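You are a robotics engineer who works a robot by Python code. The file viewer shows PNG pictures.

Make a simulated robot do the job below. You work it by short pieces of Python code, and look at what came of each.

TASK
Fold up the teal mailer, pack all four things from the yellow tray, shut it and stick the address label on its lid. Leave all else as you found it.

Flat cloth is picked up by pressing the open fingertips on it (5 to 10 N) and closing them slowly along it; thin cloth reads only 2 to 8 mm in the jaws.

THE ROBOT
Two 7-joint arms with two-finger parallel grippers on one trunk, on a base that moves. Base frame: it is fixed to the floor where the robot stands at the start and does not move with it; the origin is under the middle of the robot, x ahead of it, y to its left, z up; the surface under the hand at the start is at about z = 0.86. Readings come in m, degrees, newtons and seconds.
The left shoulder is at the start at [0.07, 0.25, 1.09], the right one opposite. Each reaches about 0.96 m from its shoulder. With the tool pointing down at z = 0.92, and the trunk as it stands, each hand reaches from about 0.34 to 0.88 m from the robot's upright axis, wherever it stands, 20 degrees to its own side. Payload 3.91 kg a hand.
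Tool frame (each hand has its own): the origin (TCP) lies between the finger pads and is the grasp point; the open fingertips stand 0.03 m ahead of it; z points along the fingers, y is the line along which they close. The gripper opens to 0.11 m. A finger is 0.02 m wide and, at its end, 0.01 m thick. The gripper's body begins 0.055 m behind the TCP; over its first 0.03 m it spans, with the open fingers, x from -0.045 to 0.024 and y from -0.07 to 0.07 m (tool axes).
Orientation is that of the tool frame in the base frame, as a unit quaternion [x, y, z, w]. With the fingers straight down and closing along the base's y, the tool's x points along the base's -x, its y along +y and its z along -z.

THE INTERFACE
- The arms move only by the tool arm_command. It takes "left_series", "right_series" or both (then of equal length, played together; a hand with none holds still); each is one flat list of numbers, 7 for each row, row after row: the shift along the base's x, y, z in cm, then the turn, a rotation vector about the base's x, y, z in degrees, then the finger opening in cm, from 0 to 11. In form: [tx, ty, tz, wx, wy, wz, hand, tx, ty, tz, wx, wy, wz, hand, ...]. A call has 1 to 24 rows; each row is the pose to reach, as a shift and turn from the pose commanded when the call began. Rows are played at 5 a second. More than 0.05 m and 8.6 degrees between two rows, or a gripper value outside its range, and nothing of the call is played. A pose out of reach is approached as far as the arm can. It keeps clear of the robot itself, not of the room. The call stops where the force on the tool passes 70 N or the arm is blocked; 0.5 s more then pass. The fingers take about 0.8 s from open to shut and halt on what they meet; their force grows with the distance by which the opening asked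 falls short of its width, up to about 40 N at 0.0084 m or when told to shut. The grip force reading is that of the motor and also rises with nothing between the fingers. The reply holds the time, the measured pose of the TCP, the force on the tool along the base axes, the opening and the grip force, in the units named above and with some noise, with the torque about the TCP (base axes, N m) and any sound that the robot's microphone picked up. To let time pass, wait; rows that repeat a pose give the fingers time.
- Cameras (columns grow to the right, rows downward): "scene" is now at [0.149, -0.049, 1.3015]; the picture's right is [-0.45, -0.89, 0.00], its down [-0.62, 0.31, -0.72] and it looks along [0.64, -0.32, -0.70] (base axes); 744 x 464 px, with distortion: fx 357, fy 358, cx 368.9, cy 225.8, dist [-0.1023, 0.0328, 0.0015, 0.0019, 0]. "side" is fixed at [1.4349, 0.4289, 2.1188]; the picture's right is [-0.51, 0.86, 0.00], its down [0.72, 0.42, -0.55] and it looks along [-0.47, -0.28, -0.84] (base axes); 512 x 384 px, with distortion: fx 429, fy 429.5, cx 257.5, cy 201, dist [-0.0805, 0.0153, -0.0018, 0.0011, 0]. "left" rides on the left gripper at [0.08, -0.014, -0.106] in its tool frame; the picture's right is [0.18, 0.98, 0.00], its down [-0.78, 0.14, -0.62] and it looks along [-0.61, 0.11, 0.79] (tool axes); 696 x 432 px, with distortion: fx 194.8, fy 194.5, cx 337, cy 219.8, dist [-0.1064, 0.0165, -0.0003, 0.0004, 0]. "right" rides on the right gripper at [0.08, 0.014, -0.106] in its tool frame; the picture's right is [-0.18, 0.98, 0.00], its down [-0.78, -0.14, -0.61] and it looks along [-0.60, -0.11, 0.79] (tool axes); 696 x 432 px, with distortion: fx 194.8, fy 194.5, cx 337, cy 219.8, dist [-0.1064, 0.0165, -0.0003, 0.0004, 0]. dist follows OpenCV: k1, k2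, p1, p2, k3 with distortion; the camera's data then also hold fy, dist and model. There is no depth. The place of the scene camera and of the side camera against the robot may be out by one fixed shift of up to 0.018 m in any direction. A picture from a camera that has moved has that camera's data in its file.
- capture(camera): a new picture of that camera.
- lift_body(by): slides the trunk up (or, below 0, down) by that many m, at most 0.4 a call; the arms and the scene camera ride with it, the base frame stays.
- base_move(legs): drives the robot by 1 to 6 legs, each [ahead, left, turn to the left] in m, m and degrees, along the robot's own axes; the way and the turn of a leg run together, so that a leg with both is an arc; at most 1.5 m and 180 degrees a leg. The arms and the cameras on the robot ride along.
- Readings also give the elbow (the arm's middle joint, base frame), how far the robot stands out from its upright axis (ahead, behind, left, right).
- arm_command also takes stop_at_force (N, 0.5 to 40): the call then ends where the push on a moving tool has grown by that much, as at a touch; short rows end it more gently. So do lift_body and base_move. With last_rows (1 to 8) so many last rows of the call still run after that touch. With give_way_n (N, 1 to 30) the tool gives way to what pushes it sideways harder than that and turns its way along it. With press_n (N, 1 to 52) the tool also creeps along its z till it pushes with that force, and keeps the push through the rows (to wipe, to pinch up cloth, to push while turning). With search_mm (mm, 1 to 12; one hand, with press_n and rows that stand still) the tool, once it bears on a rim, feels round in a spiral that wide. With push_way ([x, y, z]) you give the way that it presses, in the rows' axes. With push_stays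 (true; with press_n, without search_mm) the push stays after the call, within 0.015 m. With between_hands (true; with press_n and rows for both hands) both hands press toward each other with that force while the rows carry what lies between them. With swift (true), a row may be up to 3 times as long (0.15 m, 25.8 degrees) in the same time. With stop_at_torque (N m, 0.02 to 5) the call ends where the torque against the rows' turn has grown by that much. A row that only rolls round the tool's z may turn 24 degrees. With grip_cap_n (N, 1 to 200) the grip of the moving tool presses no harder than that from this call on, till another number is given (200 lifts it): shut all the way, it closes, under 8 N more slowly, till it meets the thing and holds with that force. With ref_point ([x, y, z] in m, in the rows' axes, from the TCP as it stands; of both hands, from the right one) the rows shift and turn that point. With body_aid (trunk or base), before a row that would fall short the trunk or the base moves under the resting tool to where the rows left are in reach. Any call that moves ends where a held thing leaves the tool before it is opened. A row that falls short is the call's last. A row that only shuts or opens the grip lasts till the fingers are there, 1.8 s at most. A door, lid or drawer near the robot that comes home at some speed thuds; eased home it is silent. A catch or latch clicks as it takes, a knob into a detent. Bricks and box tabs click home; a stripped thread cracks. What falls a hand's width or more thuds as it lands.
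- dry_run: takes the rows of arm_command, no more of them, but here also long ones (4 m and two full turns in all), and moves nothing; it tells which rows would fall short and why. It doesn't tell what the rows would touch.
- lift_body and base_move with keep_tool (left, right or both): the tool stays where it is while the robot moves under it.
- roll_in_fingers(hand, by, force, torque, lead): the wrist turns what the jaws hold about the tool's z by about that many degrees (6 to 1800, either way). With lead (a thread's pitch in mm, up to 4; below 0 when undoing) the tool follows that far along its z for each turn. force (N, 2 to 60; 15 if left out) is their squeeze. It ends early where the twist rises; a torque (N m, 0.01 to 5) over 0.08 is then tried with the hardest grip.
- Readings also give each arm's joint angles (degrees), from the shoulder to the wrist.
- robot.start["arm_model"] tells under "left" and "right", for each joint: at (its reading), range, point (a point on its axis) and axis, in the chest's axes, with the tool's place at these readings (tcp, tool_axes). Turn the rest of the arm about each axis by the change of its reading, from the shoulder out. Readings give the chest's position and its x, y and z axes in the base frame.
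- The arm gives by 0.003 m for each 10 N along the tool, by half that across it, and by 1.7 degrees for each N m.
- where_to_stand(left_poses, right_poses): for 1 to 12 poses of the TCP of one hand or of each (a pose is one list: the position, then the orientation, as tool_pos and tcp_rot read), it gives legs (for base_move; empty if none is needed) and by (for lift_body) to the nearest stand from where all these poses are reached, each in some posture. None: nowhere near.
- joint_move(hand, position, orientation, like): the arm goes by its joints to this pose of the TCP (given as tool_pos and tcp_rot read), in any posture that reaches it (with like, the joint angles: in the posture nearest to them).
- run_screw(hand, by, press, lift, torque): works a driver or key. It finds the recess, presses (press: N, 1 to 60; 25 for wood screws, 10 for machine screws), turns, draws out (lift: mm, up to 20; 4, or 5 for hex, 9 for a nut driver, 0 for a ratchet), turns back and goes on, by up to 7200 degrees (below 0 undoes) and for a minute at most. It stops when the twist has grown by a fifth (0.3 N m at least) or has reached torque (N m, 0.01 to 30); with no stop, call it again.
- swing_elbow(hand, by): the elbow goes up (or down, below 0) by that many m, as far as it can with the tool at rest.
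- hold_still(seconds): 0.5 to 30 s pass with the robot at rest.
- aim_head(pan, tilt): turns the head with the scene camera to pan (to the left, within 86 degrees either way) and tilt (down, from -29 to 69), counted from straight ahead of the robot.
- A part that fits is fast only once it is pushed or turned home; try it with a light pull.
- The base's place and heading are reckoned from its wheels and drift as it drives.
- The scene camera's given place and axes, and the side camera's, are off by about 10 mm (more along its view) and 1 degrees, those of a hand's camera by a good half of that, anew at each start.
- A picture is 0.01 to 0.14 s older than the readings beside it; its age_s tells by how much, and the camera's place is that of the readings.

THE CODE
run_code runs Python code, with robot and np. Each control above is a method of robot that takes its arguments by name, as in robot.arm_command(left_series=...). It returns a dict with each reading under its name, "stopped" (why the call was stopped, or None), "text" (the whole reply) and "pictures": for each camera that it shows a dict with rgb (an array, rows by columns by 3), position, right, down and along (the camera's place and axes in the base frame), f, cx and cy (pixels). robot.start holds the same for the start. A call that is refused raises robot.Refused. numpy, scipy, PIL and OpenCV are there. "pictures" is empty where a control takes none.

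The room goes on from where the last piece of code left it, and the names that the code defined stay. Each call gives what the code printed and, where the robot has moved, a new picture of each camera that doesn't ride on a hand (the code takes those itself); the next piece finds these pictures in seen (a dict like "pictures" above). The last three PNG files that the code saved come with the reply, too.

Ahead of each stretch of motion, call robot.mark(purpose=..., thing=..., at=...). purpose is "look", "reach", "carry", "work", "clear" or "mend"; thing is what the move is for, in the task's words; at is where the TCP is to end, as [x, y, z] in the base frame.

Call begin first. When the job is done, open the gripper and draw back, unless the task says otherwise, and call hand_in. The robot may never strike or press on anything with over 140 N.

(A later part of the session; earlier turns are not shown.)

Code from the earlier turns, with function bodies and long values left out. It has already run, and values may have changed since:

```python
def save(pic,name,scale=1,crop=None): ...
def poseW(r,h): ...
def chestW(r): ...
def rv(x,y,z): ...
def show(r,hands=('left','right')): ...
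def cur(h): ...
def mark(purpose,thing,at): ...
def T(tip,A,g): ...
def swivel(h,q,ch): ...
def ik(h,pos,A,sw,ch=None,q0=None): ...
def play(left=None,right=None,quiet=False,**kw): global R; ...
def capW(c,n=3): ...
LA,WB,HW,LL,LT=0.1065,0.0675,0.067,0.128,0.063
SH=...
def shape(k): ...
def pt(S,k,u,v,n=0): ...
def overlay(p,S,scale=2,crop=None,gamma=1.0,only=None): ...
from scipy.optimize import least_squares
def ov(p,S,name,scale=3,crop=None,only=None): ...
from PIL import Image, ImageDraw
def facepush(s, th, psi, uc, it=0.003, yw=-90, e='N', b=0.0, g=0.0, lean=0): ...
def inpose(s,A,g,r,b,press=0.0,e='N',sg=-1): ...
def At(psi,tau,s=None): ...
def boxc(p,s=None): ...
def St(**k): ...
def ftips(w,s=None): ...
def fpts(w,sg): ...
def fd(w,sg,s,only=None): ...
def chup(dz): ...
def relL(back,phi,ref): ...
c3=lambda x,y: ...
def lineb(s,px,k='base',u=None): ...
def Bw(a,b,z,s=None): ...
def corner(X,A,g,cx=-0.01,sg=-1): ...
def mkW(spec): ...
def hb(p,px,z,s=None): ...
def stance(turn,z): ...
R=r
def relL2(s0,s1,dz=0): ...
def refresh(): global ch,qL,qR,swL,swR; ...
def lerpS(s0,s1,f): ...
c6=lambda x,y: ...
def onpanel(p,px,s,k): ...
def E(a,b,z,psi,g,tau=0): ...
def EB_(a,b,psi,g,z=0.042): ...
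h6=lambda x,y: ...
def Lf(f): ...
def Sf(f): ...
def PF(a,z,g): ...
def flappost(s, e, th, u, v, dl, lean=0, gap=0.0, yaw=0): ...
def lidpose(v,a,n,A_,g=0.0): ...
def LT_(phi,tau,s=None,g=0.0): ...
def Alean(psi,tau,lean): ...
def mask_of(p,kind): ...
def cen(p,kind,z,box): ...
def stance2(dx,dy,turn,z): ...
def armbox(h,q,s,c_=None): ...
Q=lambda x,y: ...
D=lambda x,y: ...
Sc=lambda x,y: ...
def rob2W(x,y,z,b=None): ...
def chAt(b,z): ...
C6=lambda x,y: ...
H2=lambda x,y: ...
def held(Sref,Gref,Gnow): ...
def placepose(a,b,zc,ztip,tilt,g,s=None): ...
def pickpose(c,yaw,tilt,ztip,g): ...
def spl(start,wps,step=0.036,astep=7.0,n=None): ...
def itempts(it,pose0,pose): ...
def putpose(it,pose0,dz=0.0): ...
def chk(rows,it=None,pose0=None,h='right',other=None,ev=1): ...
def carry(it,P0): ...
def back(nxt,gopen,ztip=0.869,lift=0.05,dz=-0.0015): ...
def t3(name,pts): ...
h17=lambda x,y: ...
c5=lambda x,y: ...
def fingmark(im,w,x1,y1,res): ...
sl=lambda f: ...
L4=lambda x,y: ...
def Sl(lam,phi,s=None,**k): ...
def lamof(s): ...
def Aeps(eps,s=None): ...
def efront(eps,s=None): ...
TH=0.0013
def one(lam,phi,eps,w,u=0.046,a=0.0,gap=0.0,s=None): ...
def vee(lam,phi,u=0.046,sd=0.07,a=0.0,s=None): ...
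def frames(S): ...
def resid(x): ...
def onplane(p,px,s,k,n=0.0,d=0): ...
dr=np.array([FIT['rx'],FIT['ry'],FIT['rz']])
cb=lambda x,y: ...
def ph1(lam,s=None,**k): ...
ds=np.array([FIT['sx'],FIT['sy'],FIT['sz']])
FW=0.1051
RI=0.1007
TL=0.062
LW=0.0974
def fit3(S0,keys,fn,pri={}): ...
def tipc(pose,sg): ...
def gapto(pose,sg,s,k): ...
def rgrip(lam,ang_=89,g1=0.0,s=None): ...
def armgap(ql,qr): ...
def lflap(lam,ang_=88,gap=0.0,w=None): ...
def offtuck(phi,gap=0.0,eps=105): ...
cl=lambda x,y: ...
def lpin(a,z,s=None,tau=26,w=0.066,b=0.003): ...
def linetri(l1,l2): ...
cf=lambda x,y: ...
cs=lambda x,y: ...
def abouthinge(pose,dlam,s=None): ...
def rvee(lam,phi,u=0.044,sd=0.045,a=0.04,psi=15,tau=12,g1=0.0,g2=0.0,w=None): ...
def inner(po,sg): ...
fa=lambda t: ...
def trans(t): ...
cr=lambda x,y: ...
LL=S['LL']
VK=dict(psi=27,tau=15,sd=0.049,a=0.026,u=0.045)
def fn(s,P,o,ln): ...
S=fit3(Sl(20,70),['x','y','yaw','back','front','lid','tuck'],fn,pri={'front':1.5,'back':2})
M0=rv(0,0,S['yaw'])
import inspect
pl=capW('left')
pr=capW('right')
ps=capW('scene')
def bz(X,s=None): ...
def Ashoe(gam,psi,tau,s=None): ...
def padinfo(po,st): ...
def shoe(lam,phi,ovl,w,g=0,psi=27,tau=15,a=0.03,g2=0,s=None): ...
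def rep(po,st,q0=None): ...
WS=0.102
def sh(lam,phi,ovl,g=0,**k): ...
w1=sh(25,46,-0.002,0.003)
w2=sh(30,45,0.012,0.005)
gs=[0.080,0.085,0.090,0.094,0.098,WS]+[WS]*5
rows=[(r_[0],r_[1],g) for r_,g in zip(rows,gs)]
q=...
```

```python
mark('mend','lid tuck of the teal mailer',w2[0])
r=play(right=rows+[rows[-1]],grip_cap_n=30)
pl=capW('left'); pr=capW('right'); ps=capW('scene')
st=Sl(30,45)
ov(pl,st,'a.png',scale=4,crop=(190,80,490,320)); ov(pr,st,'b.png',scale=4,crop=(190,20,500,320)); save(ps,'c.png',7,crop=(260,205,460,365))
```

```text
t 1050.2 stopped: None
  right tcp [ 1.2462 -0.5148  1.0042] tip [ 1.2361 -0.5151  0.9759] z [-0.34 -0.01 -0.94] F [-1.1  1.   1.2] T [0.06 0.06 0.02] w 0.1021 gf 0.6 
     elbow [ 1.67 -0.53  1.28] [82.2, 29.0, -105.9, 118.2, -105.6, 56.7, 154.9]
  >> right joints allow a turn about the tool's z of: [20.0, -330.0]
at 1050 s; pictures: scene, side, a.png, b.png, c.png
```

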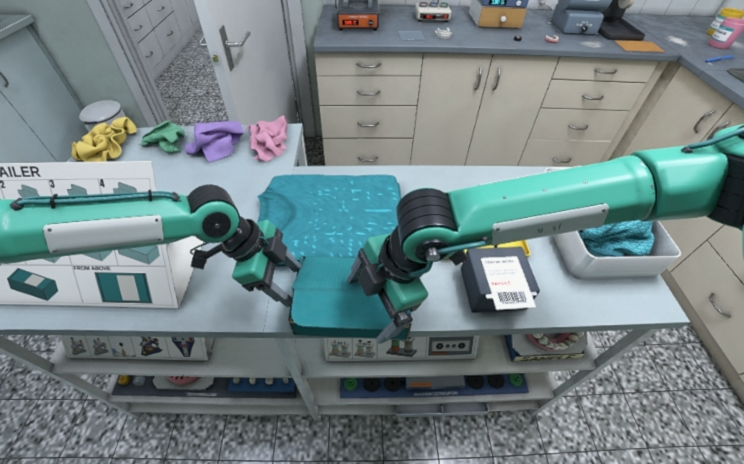

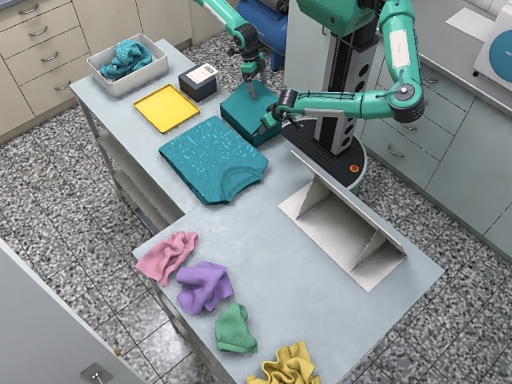

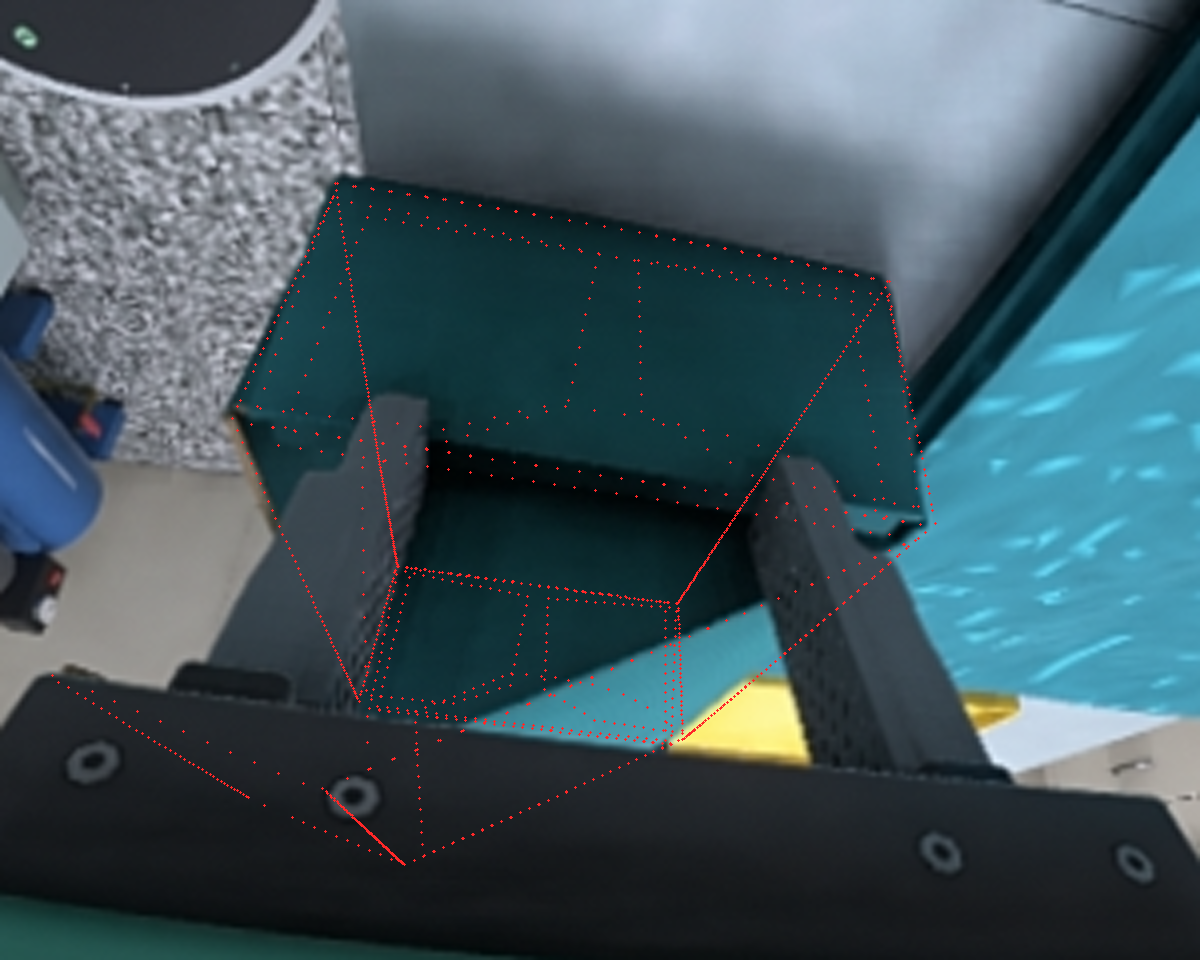

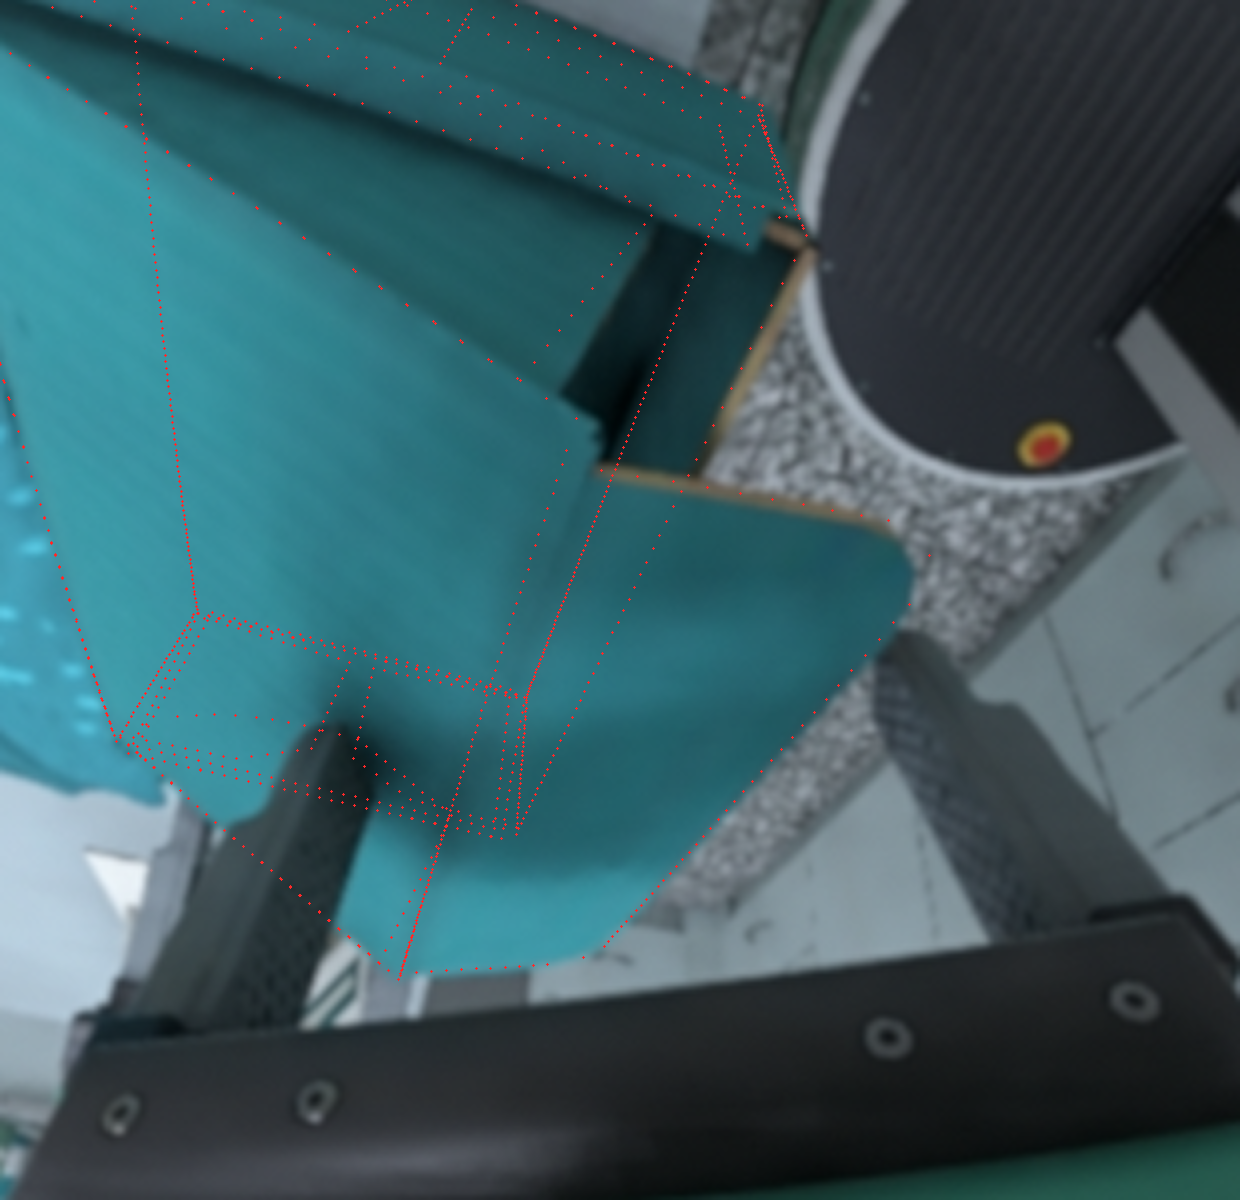

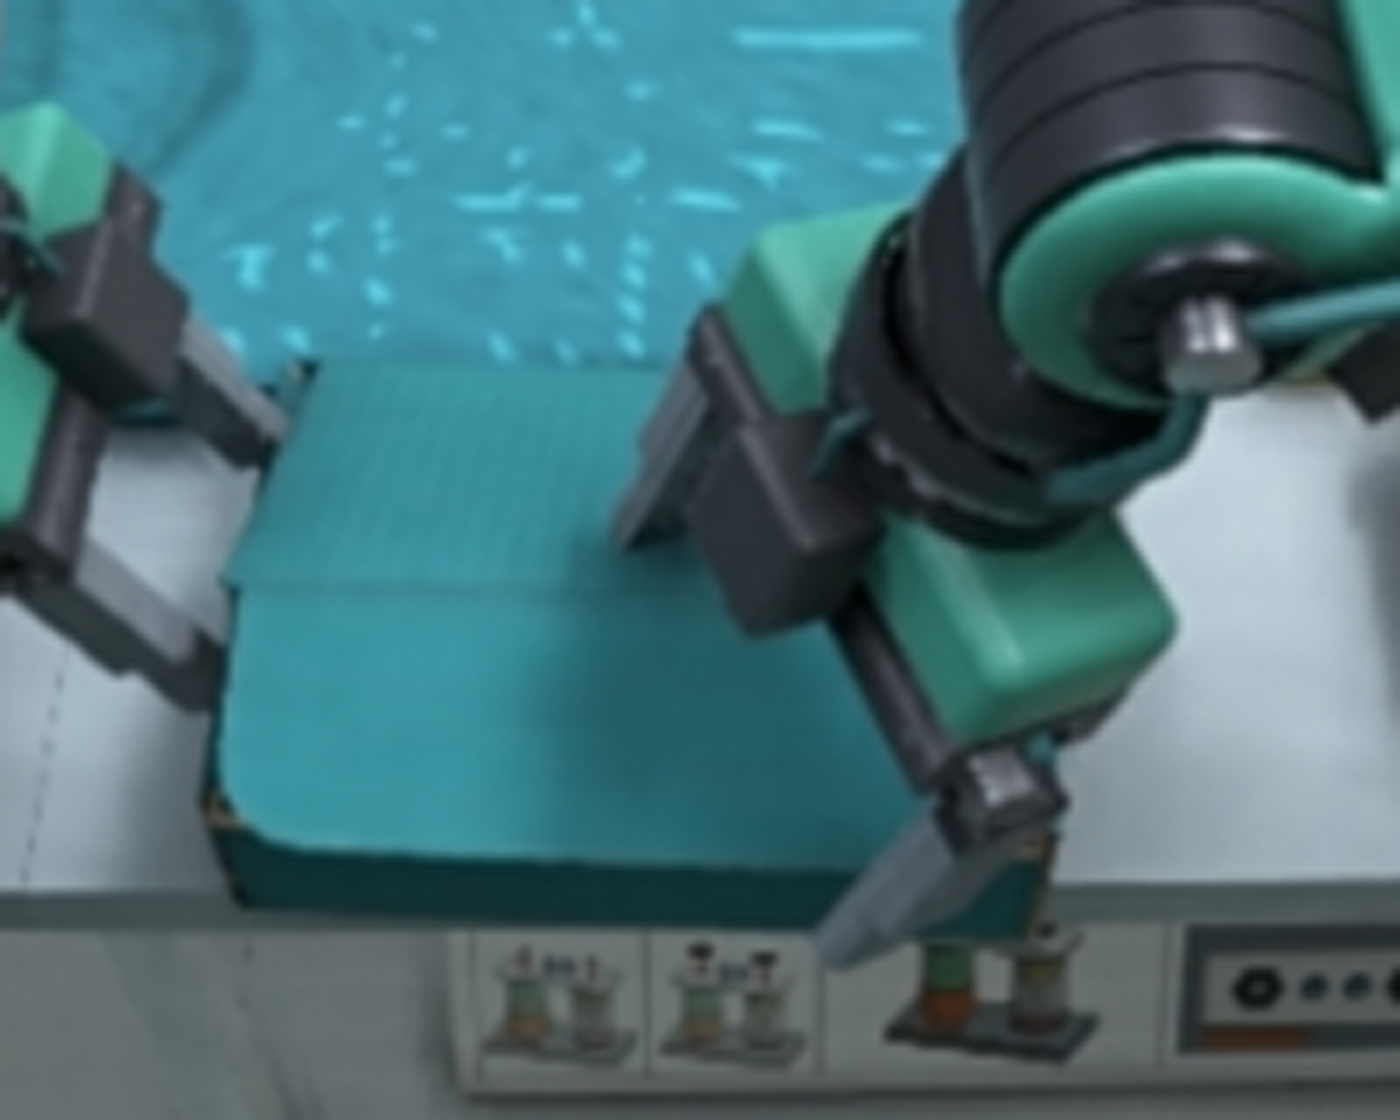

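```python
keys=[(30,45,0.0125),(30.5,50,0.0135),(31.2,55,0.014),(32,60,0.0145),(33,67,0.0145),(34,75,0.014),(34.6,83,0.013),(35,90,0.0115),(35,96,0.010),(35,102,0.009)]
wp=[sh(*k) for k in keys]
rows=spl(cur('right'),wp,step=0.006,astep=3,n=14)
for k,w_ in zip(keys,wp): rep(w_,Sl(*k[:2]))
mark('work','lid tuck of the teal mailer',wp[-1][0])
r=play(right=rows+[rows[-1]])
show(r,('left',))
pl=capW('left'); pr=capW('right'); ps=capW('scene')
st=Sl(35,102)
ov(pl,st,'a.png',scale=4,crop=(190,80,490,320)); ov(pr,st,'b.png',scale=4,crop=(190,20,500,320)); save(ps,'c.png',7,crop=(260,205,460,365))
```

```text
lam 30 phi 45 tip[-0.1008  0.1159] gap 0.0000 ovl 0.0125 lever 18 E[-0.1018  0.1047] zlow 0.1036 sd 0.033 a_r 0.015 a_f 0.053 z[-0.34 -0.03 -0.94] q[  81.   29. -105.  116. -103.   57.  152.] e0.00
lam 30 phi 50 tip[-0.0988  0.1122] gap 0.0000 ovl 0.0135 lever 19 E[-0.0992  0.0999] zlow 0.0985 sd 0.035 a_r 0.015 a_f 0.053 z[-0.33  0.02 -0.94] q[  81.   29. -105.  117. -107.   57.  154.] e0.00
lam 31 phi 55 tip[-0.0963  0.1093] gap 0.0000 ovl 0.0140 lever 21 E[-0.0962  0.0965] zlow 0.0946 sd 0.026 a_r -0.001 a_f 0.053 z[-0.33  0.06 -0.94] q[  81.   29. -106.  118. -111.   57.  156.] e0.00
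lam 32 phi 60 tip[-0.0934  0.1067] gap 0.0000 ovl 0.0145 lever 23 E[-0.0927  0.0934] zlow 0.0913 sd 0.027 a_r -0.001 a_f 0.053 z[-0.33  0.1  -0.94] q[  81.   29. -106.  119. -115.   57.  158.] e0.00
lam 33 phi 67 tip[-0.0888  0.1031] gap 0.0000 ovl 0.0145 lever 26 E[-0.0876  0.0898] zlow 0.0873 sd 0.031 a_r -0.001 a_f 0.053 z[-0.33  0.14 -0.93] q[  81.   29. -107.  119. -119.   57.  159.] e0.00
lam 34 phi 75 tip[-0.0829  0.099 ] gap 0.0000 ovl 0.0140 lever 32 E[-0.0815  0.0861] zlow 0.0834 sd 0.036 a_r -0.001 a_f 0.053 z[-0.33  0.17 -0.93] q[  80.   29. -107.  119. -121.   58.  160.] e0.00
lam 35 phi 83 tip[-0.0765  0.0944] gap -0.0000 ovl 0.0130 lever 38 E[-0.0753  0.0825] zlow 0.0797 sd 0.042 a_r -0.001 a_f 0.053 z[-0.33  0.18 -0.93] q[  80.   29. -107.  119. -122.   57.  160.] e0.00
lam 35 phi 90 tip[-0.0704  0.0907] gap 0.0000 ovl 0.0115 lever 46 E[-0.0697  0.0801] zlow 0.0774 sd 0.049 a_r -0.001 a_f 0.053 z[-0.33  0.16 -0.93] q[  80.   29. -106.  117. -120.   57.  158.] e0.00
lam 35 phi 96 tip[-0.0649  0.0873] gap 0.0000 ovl 0.0100 lever 53 E[-0.0647  0.078 ] zlow 0.0755 sd 0.056 a_r -0.001 a_f 0.053 z[-0.33  0.14 -0.93] q[  80.   29. -106.  115. -117.   56.  155.] e0.00
lam 35 phi 102 tip[-0.0591  0.0844] gap -0.0000 ovl 0.0090 lever 61 E[-0.0594  0.076 ] zlow 0.0738 sd 0.064 a_r -0.001 a_f 0.053 z[-0.33  0.11 -0.94] q[  79.   29. -106.  113. -114.   55.  153.] e0.00
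t 1053.4 stopped: None
  right tcp [ 1.2512 -0.4733  0.9827] tip [ 1.2411 -0.4695  0.9547] z [-0.34  0.13 -0.93] F [ 2.3 -1.6  7.2] T [ 0.49  0.4  -0.18] w 0.1041 gf 7.3 
     elbow [ 1.67 -0.53  1.27] [81.4, 28.8, -107.7, 114.5, -115.1, 53.8, 155.0]
  >> right joints allow a turn about the tool's z of: [20.0, -350.0]
t 1053.4 stopped: None
  left tcp [ 1.0901 -0.4413  0.9574] tip [ 1.1035 -0.4418  0.9305] z [ 0.44 -0.02 -0.9 ] F [-0.3  1.6 13.9] T [ 0.56 -0.15  0.09] w 0.0661 gf 0.9 
     elbow [ 0.7  -0.61  1.25] [73.8, 49.9, -101.4, 109.6, 86.8, -48.8, -36.1]
  >> right joints allow a turn about the tool's z of: [20.0, -350.0]
at 1053 s; pictures: scene, side, a.png, b.png, c.png
```

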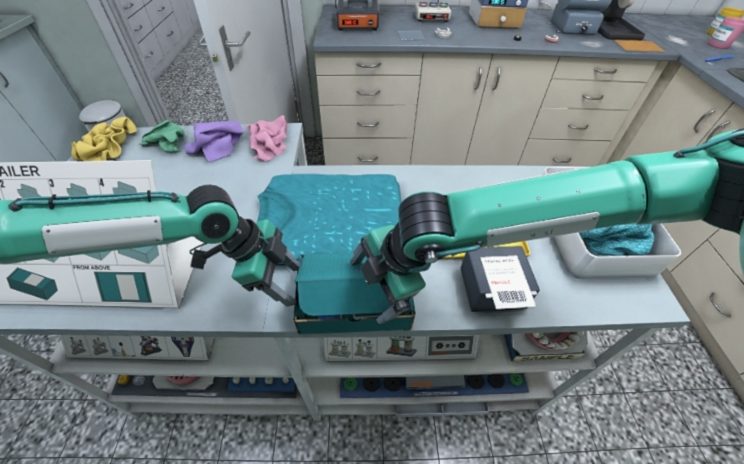

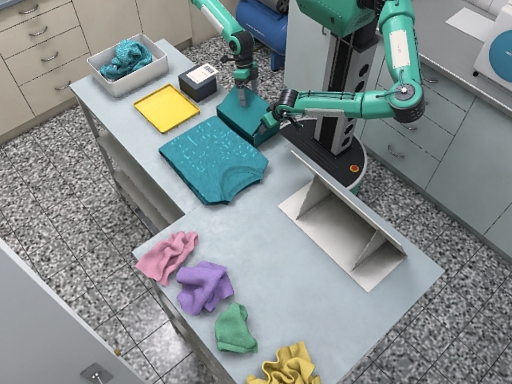

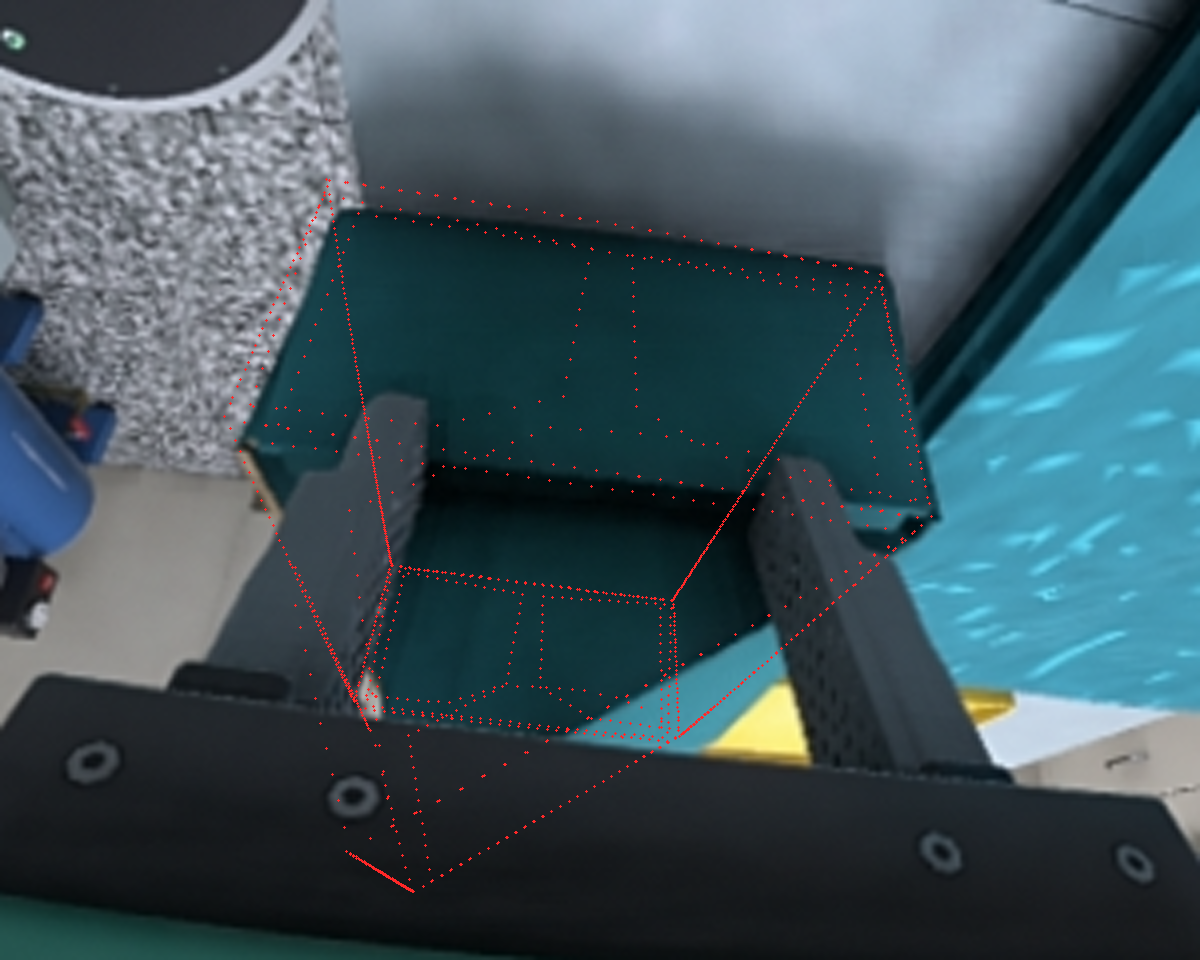

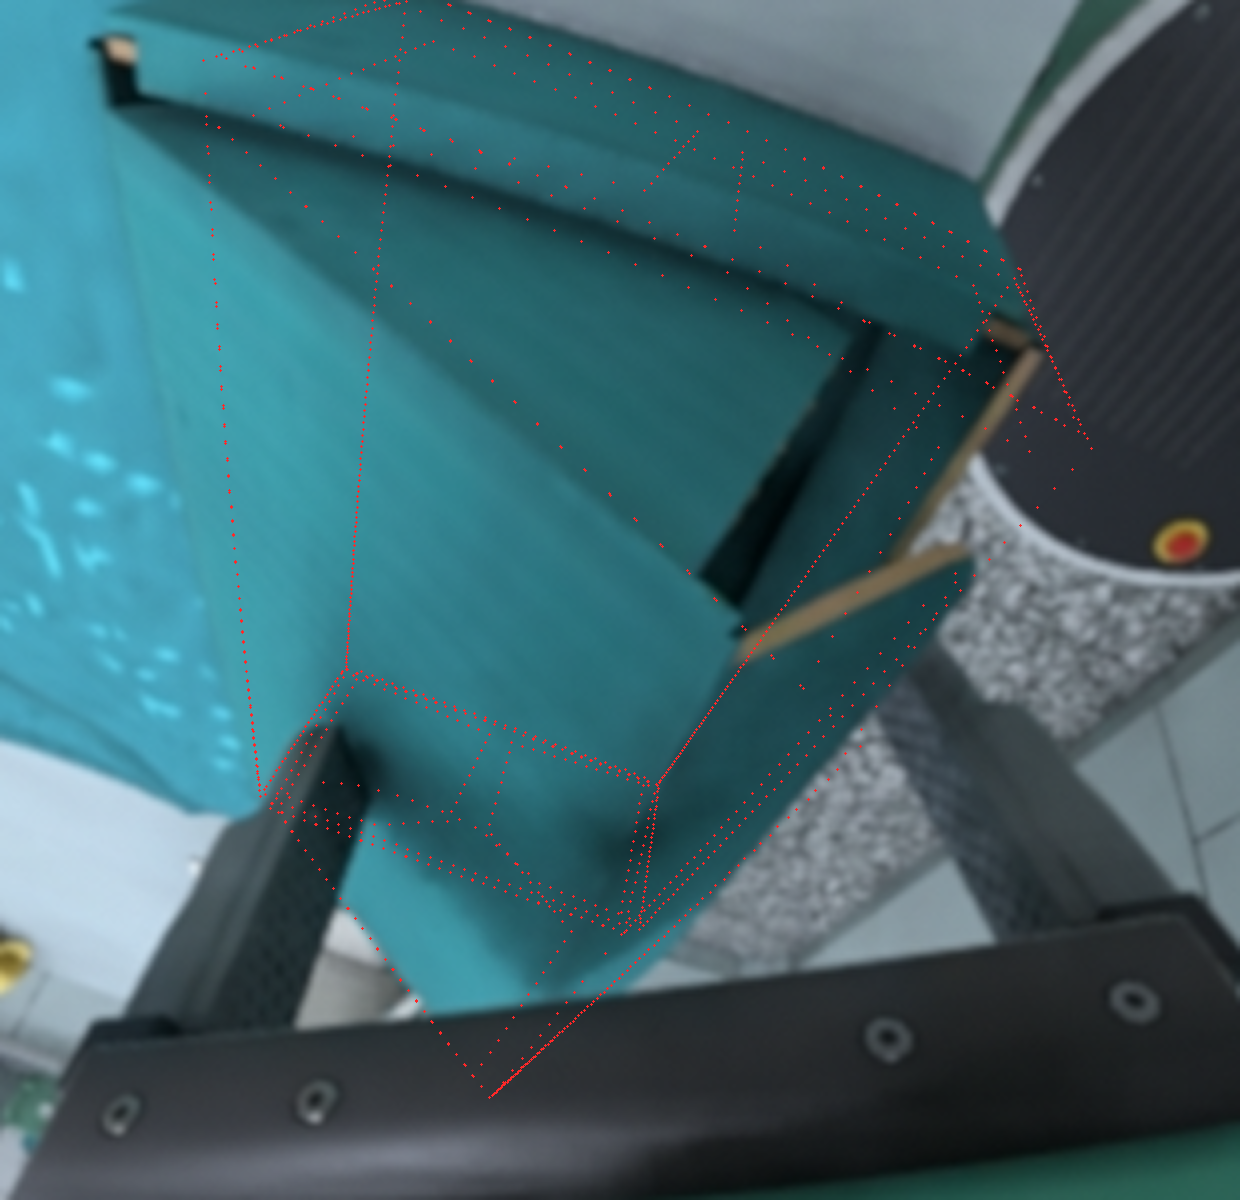

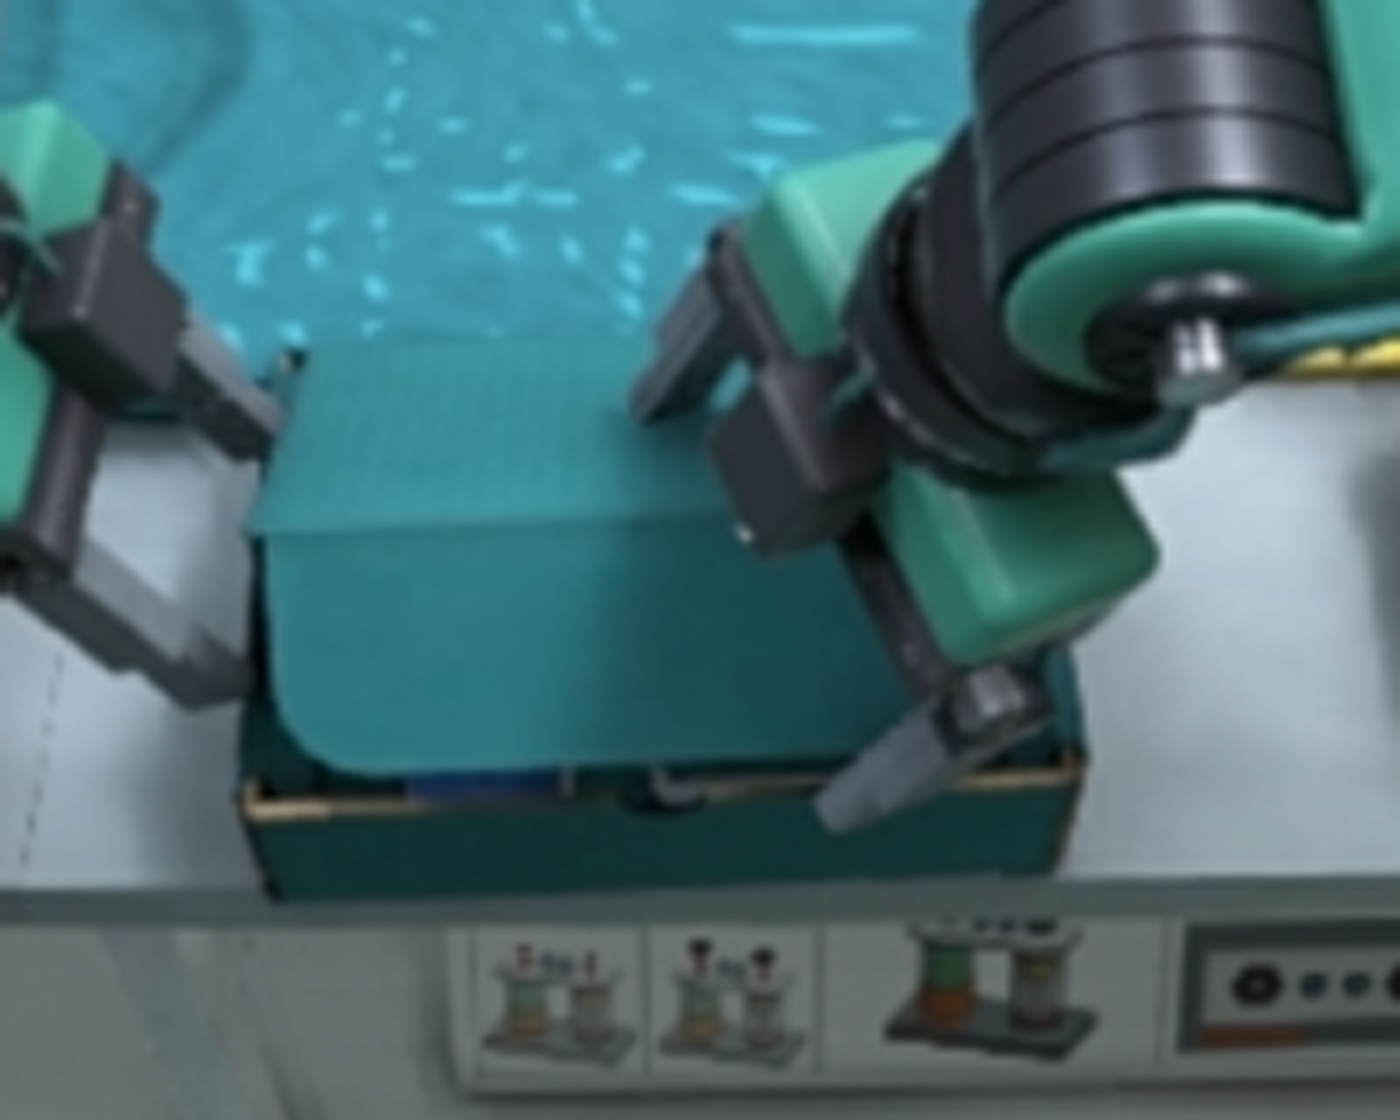

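```python
Image.fromarray(overlay(pl,None,4,(190,20,500,320),0.6)).save('a.png')
Image.fromarray(overlay(pr,None,4,(190,0,500,300),0.7)).save('b.png')
print(dr,ds); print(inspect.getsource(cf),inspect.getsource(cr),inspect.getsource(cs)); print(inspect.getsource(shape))
print(R['text'])
```

```text
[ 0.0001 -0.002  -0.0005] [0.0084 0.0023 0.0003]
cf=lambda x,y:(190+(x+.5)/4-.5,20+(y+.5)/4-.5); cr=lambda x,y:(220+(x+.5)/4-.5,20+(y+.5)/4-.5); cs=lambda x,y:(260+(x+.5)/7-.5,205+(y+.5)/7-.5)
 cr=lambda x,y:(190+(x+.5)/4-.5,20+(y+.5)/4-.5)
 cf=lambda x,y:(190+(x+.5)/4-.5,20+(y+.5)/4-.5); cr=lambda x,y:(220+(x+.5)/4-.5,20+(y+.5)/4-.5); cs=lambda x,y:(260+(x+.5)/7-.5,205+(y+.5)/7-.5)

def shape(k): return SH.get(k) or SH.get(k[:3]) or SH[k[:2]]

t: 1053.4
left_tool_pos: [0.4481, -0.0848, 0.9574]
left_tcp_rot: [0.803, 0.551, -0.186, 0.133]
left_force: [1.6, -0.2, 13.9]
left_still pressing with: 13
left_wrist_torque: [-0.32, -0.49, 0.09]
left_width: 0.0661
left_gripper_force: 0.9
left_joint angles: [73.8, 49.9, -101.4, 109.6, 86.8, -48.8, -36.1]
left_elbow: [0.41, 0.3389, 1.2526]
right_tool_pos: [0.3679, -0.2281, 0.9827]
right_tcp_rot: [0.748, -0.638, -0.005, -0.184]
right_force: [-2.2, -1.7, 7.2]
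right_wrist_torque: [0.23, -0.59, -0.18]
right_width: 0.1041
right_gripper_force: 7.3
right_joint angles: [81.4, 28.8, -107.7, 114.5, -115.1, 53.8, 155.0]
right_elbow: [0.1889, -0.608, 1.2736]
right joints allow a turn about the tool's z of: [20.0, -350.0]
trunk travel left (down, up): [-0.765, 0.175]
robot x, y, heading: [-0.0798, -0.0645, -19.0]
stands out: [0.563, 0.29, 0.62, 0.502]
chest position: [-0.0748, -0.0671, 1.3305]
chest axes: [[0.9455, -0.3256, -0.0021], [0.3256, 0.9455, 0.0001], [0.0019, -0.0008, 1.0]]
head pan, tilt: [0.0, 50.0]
at 1053 s; pictures: a.png, b.png
```

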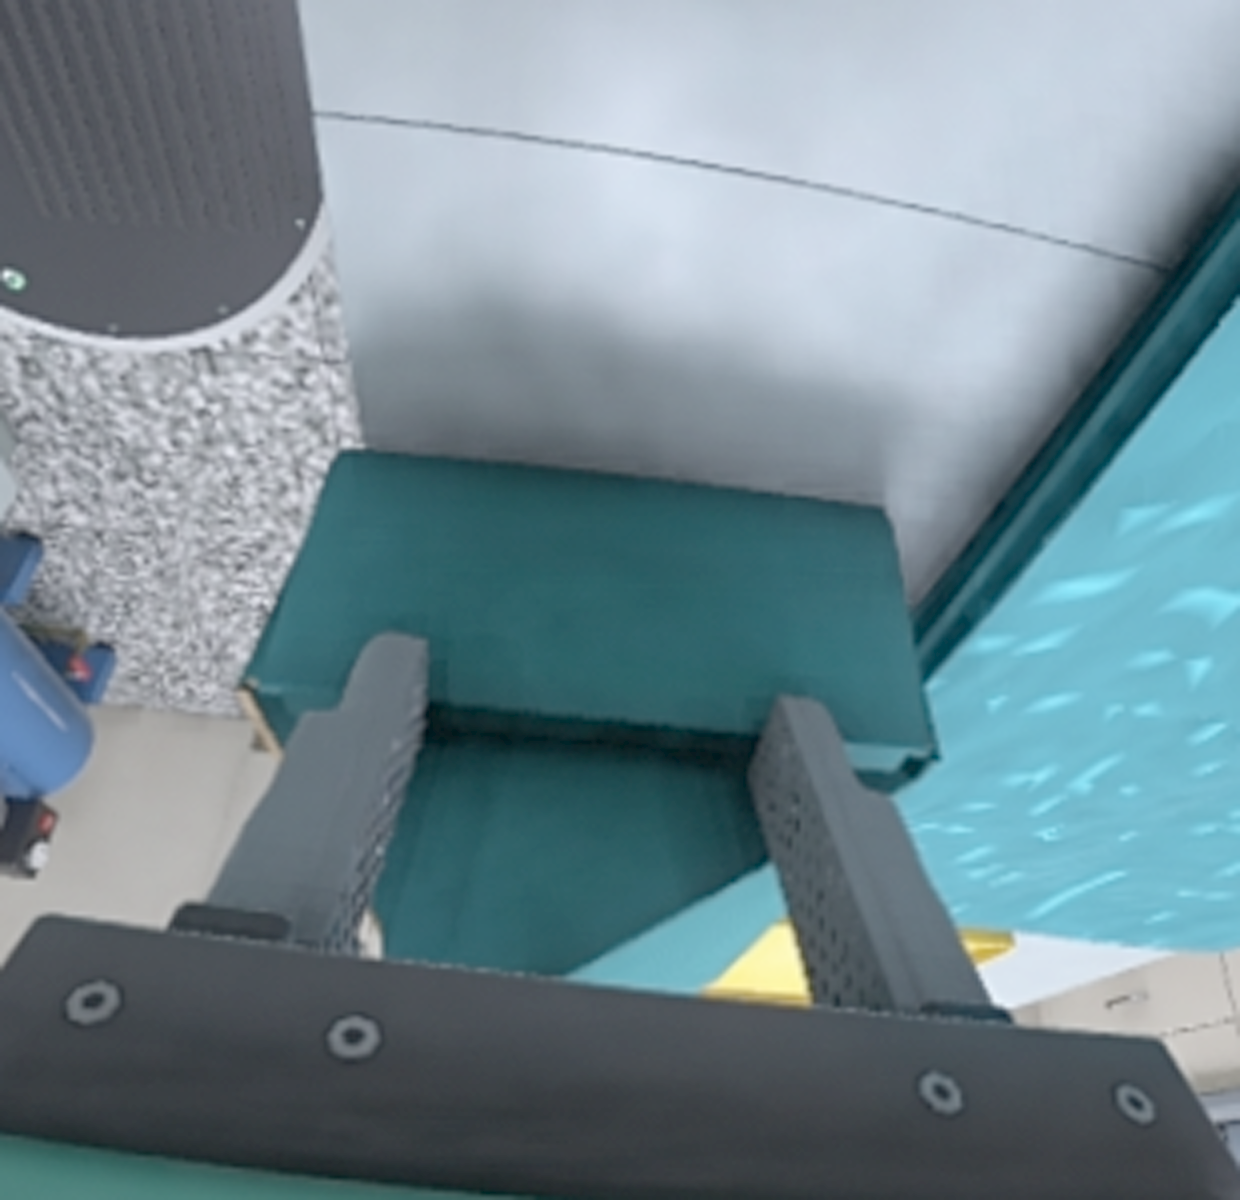

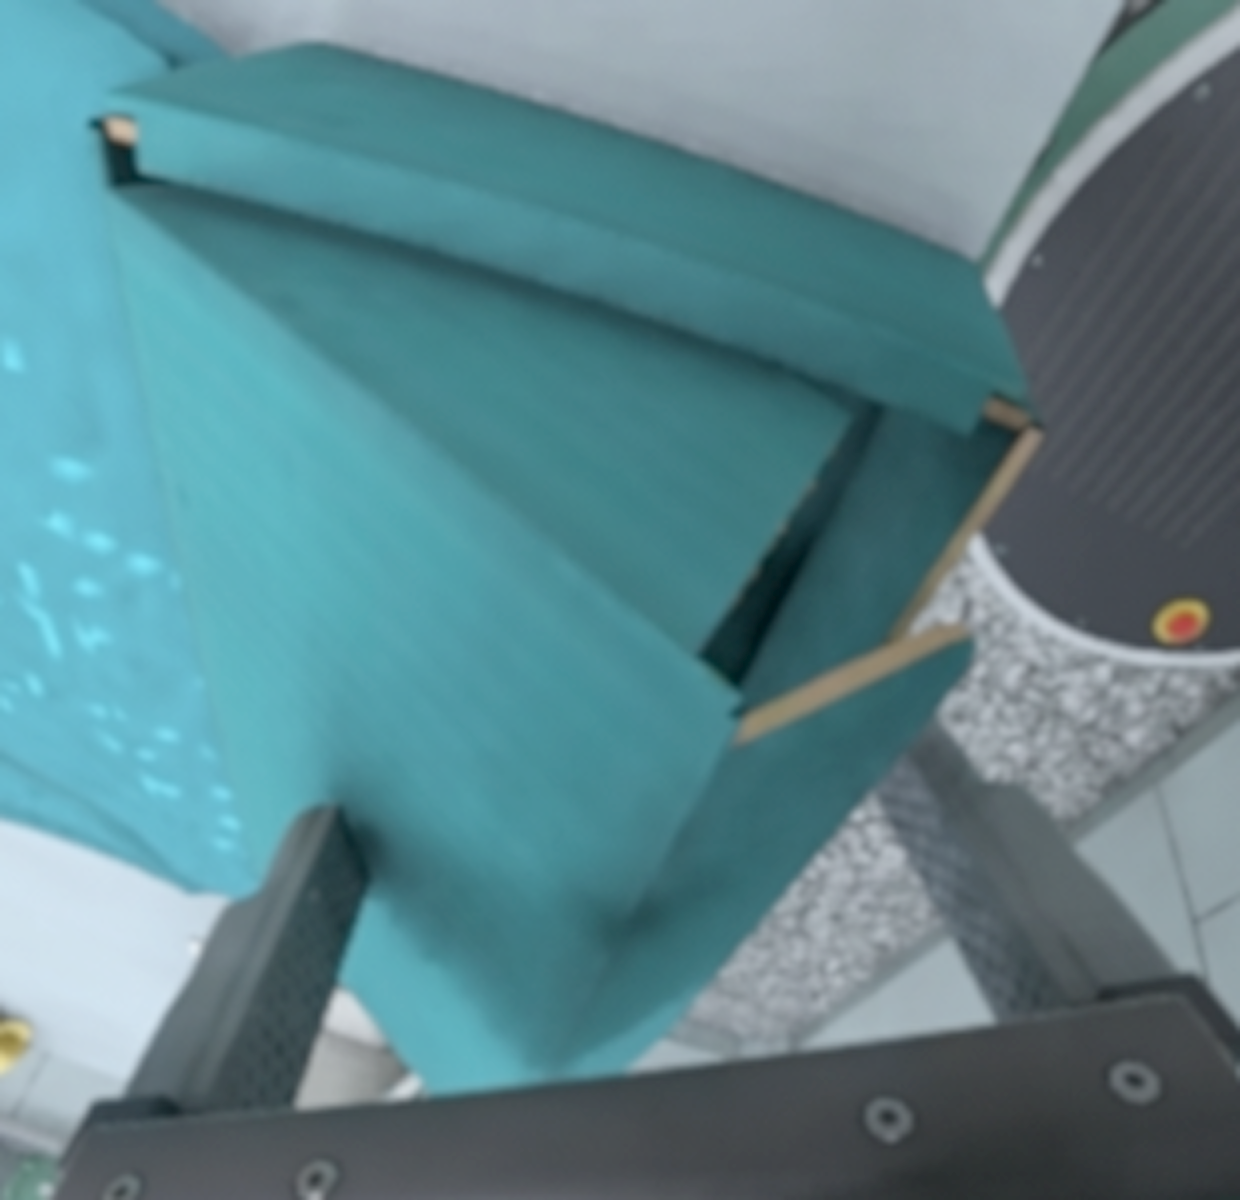

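```python
cr0=lambda x,y:(190+(x+.5)/4-.5,(y+.5)/4-.5)
print(WB,HW,LA,SH['tuck'],SH['dus'] if 'dus' in SH else SH.keys())
def fn(s,P,o,ln):
    o(pr,P('base',LA,WB),cr0(315,42),.5,dr); o(pr,P('base',LA,-WB),cr0(978,265),.5,dr)
    o(pr,P('back',HW,FW),cr0(100,125),1,dr); o(pr,P('front',HW,FW),cr0(1036,428),1,dr)
    o(pr,P('lid',s['LL'],LW,-TH),cr0(738,690),1,dr); o(pr,P('tuck',0,0.0915),cr0(742,728),.5,dr)
    ln(pr,P('tuck',0,0.0915),P('tuck',0.06,0.0915),cr0(950,634),1,dr)
    for q in ((900,760),(700,995)): ln(pr,P('tuck',TL,-.09,-TH),P('tuck',TL,.09,-TH),cr0(*q),1,dr)
    o(pl,P('base',-LA,-WB),cf(340,452),.5); o(pl,P('base',-LA,WB),cf(888,508),.5)
    o(pl,P('front',HW,-FW),cf(244,688)); o(pl,P('back',HW,-FW),cf(937,755))
    for q in ((570,975),(770,862)): ln(pl,P('lid',0,-LW,-TH),P('lid',LL,-LW,-TH),cf(*q))
    o(ps,P('lid',s['LL'],-LW,-TH),cs(248,532),.7,ds); o(ps,P('front',HW,-FW),cs(245,805),.7,ds); o(ps,P('front',HW,FW),cs(1078,770),.7,ds)
    for q in ((400,772),(800,757)): ln(ps,P('tuck',TL,-.09),P('tuck',TL,.09),cs(*q),.7,ds)
S1=fit3(Sl(35,90,yaw=1.5,y=-0.44),['x','y','yaw','front','back','lid','tuck'],fn)
ov(pl,S1,'a.png',scale=4,crop=(190,80,490,320)); ov(pr,S1,'b.png',scale=4,crop=(190,0,500,300))
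po=(*poseW(R,'right'),R['right_width']); rep(po,S1); print(gapto(po,-1,S1,'lid'),gapto(po,1,S1,'tuck'))
print(bz([pt(S1,'front',HW,0,TH),pt(S1,'lid',0,0)],S1))
plo=(*poseW(R,'left'),R['left_width']); print([np.array([boxc(c,S1) for c in tipc(plo,sg)]).round(4) for sg in (1,-1)])
```

```text
0.0675 0.067 0.1065 [(0, -0.0915), (0.047, -0.0915), (0.058, -0.087), (0.062, -0.077), (0.062, 0.077), (0.058, 0.087), (0.047, 0.0915), (0, 0.0915)] [(0, 0.004), (0.0095, 0.0055), (0.019, 0.01), (0.0285, 0.0175), (0.038, 0.028), (0.0475, 0.042), (0.057, 0.059), (0.057, 0.104), (0, 0.122)]
{'x': 1.2144, 'y': -0.4377, 'yaw': 2.4911, 'front': 86.3256, 'back': 85.9013, 'lid': 60.9924, 'tuck': 84.3091} lam 33.1
[ 1.   1.4 -0.7 -0.  -1.9 -1.4  1.1 -2.5  1.7  2.5 -1.5  1.3  1.5 -0.4
 -1.4 -0.3  0.2  0.3  0.2  0.2 -1.   2.4 -1.4 -1.2  0.  -0.9  0.4 -0.1
  0.3 -1.2 -0.4 -0.2  0.3]
lam 33 phi 84 tip[-0.0756  0.0896] gap 0.0005 ovl 0.0132 lever 42 E[-0.075   0.0772] zlow 0.0748 sd 0.054 a_r -0.002 a_f 0.045 z[-0.34  0.13 -0.93] q[  79.   29. -106.  114. -115.   55.  154.] e0.00
(np.float64(0.00031387623535962246), np.float64(0.07623927337544337), np.float64(-0.0022240432945796105)) (np.float64(-0.009455799213147723), np.float64(0.07128350946511415), np.float64(0.0527644945914206))
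[[-0.0705  0.0669]
 [ 0.0723  0.0668]]
[array([[-0.0994,  0.0328,  0.0738],
       [-0.0985,  0.0418,  0.0739],
       [-0.1163,  0.0345,  0.0654],
       [-0.1154,  0.0435,  0.0655]]), array([[-0.1057, -0.033 ,  0.0733],
       [-0.1065, -0.042 ,  0.0732],
       [-0.1226, -0.0313,  0.0648],
       [-0.1235, -0.0403,  0.0647]])]
at 1053 s; pictures: a.png, b.png
```

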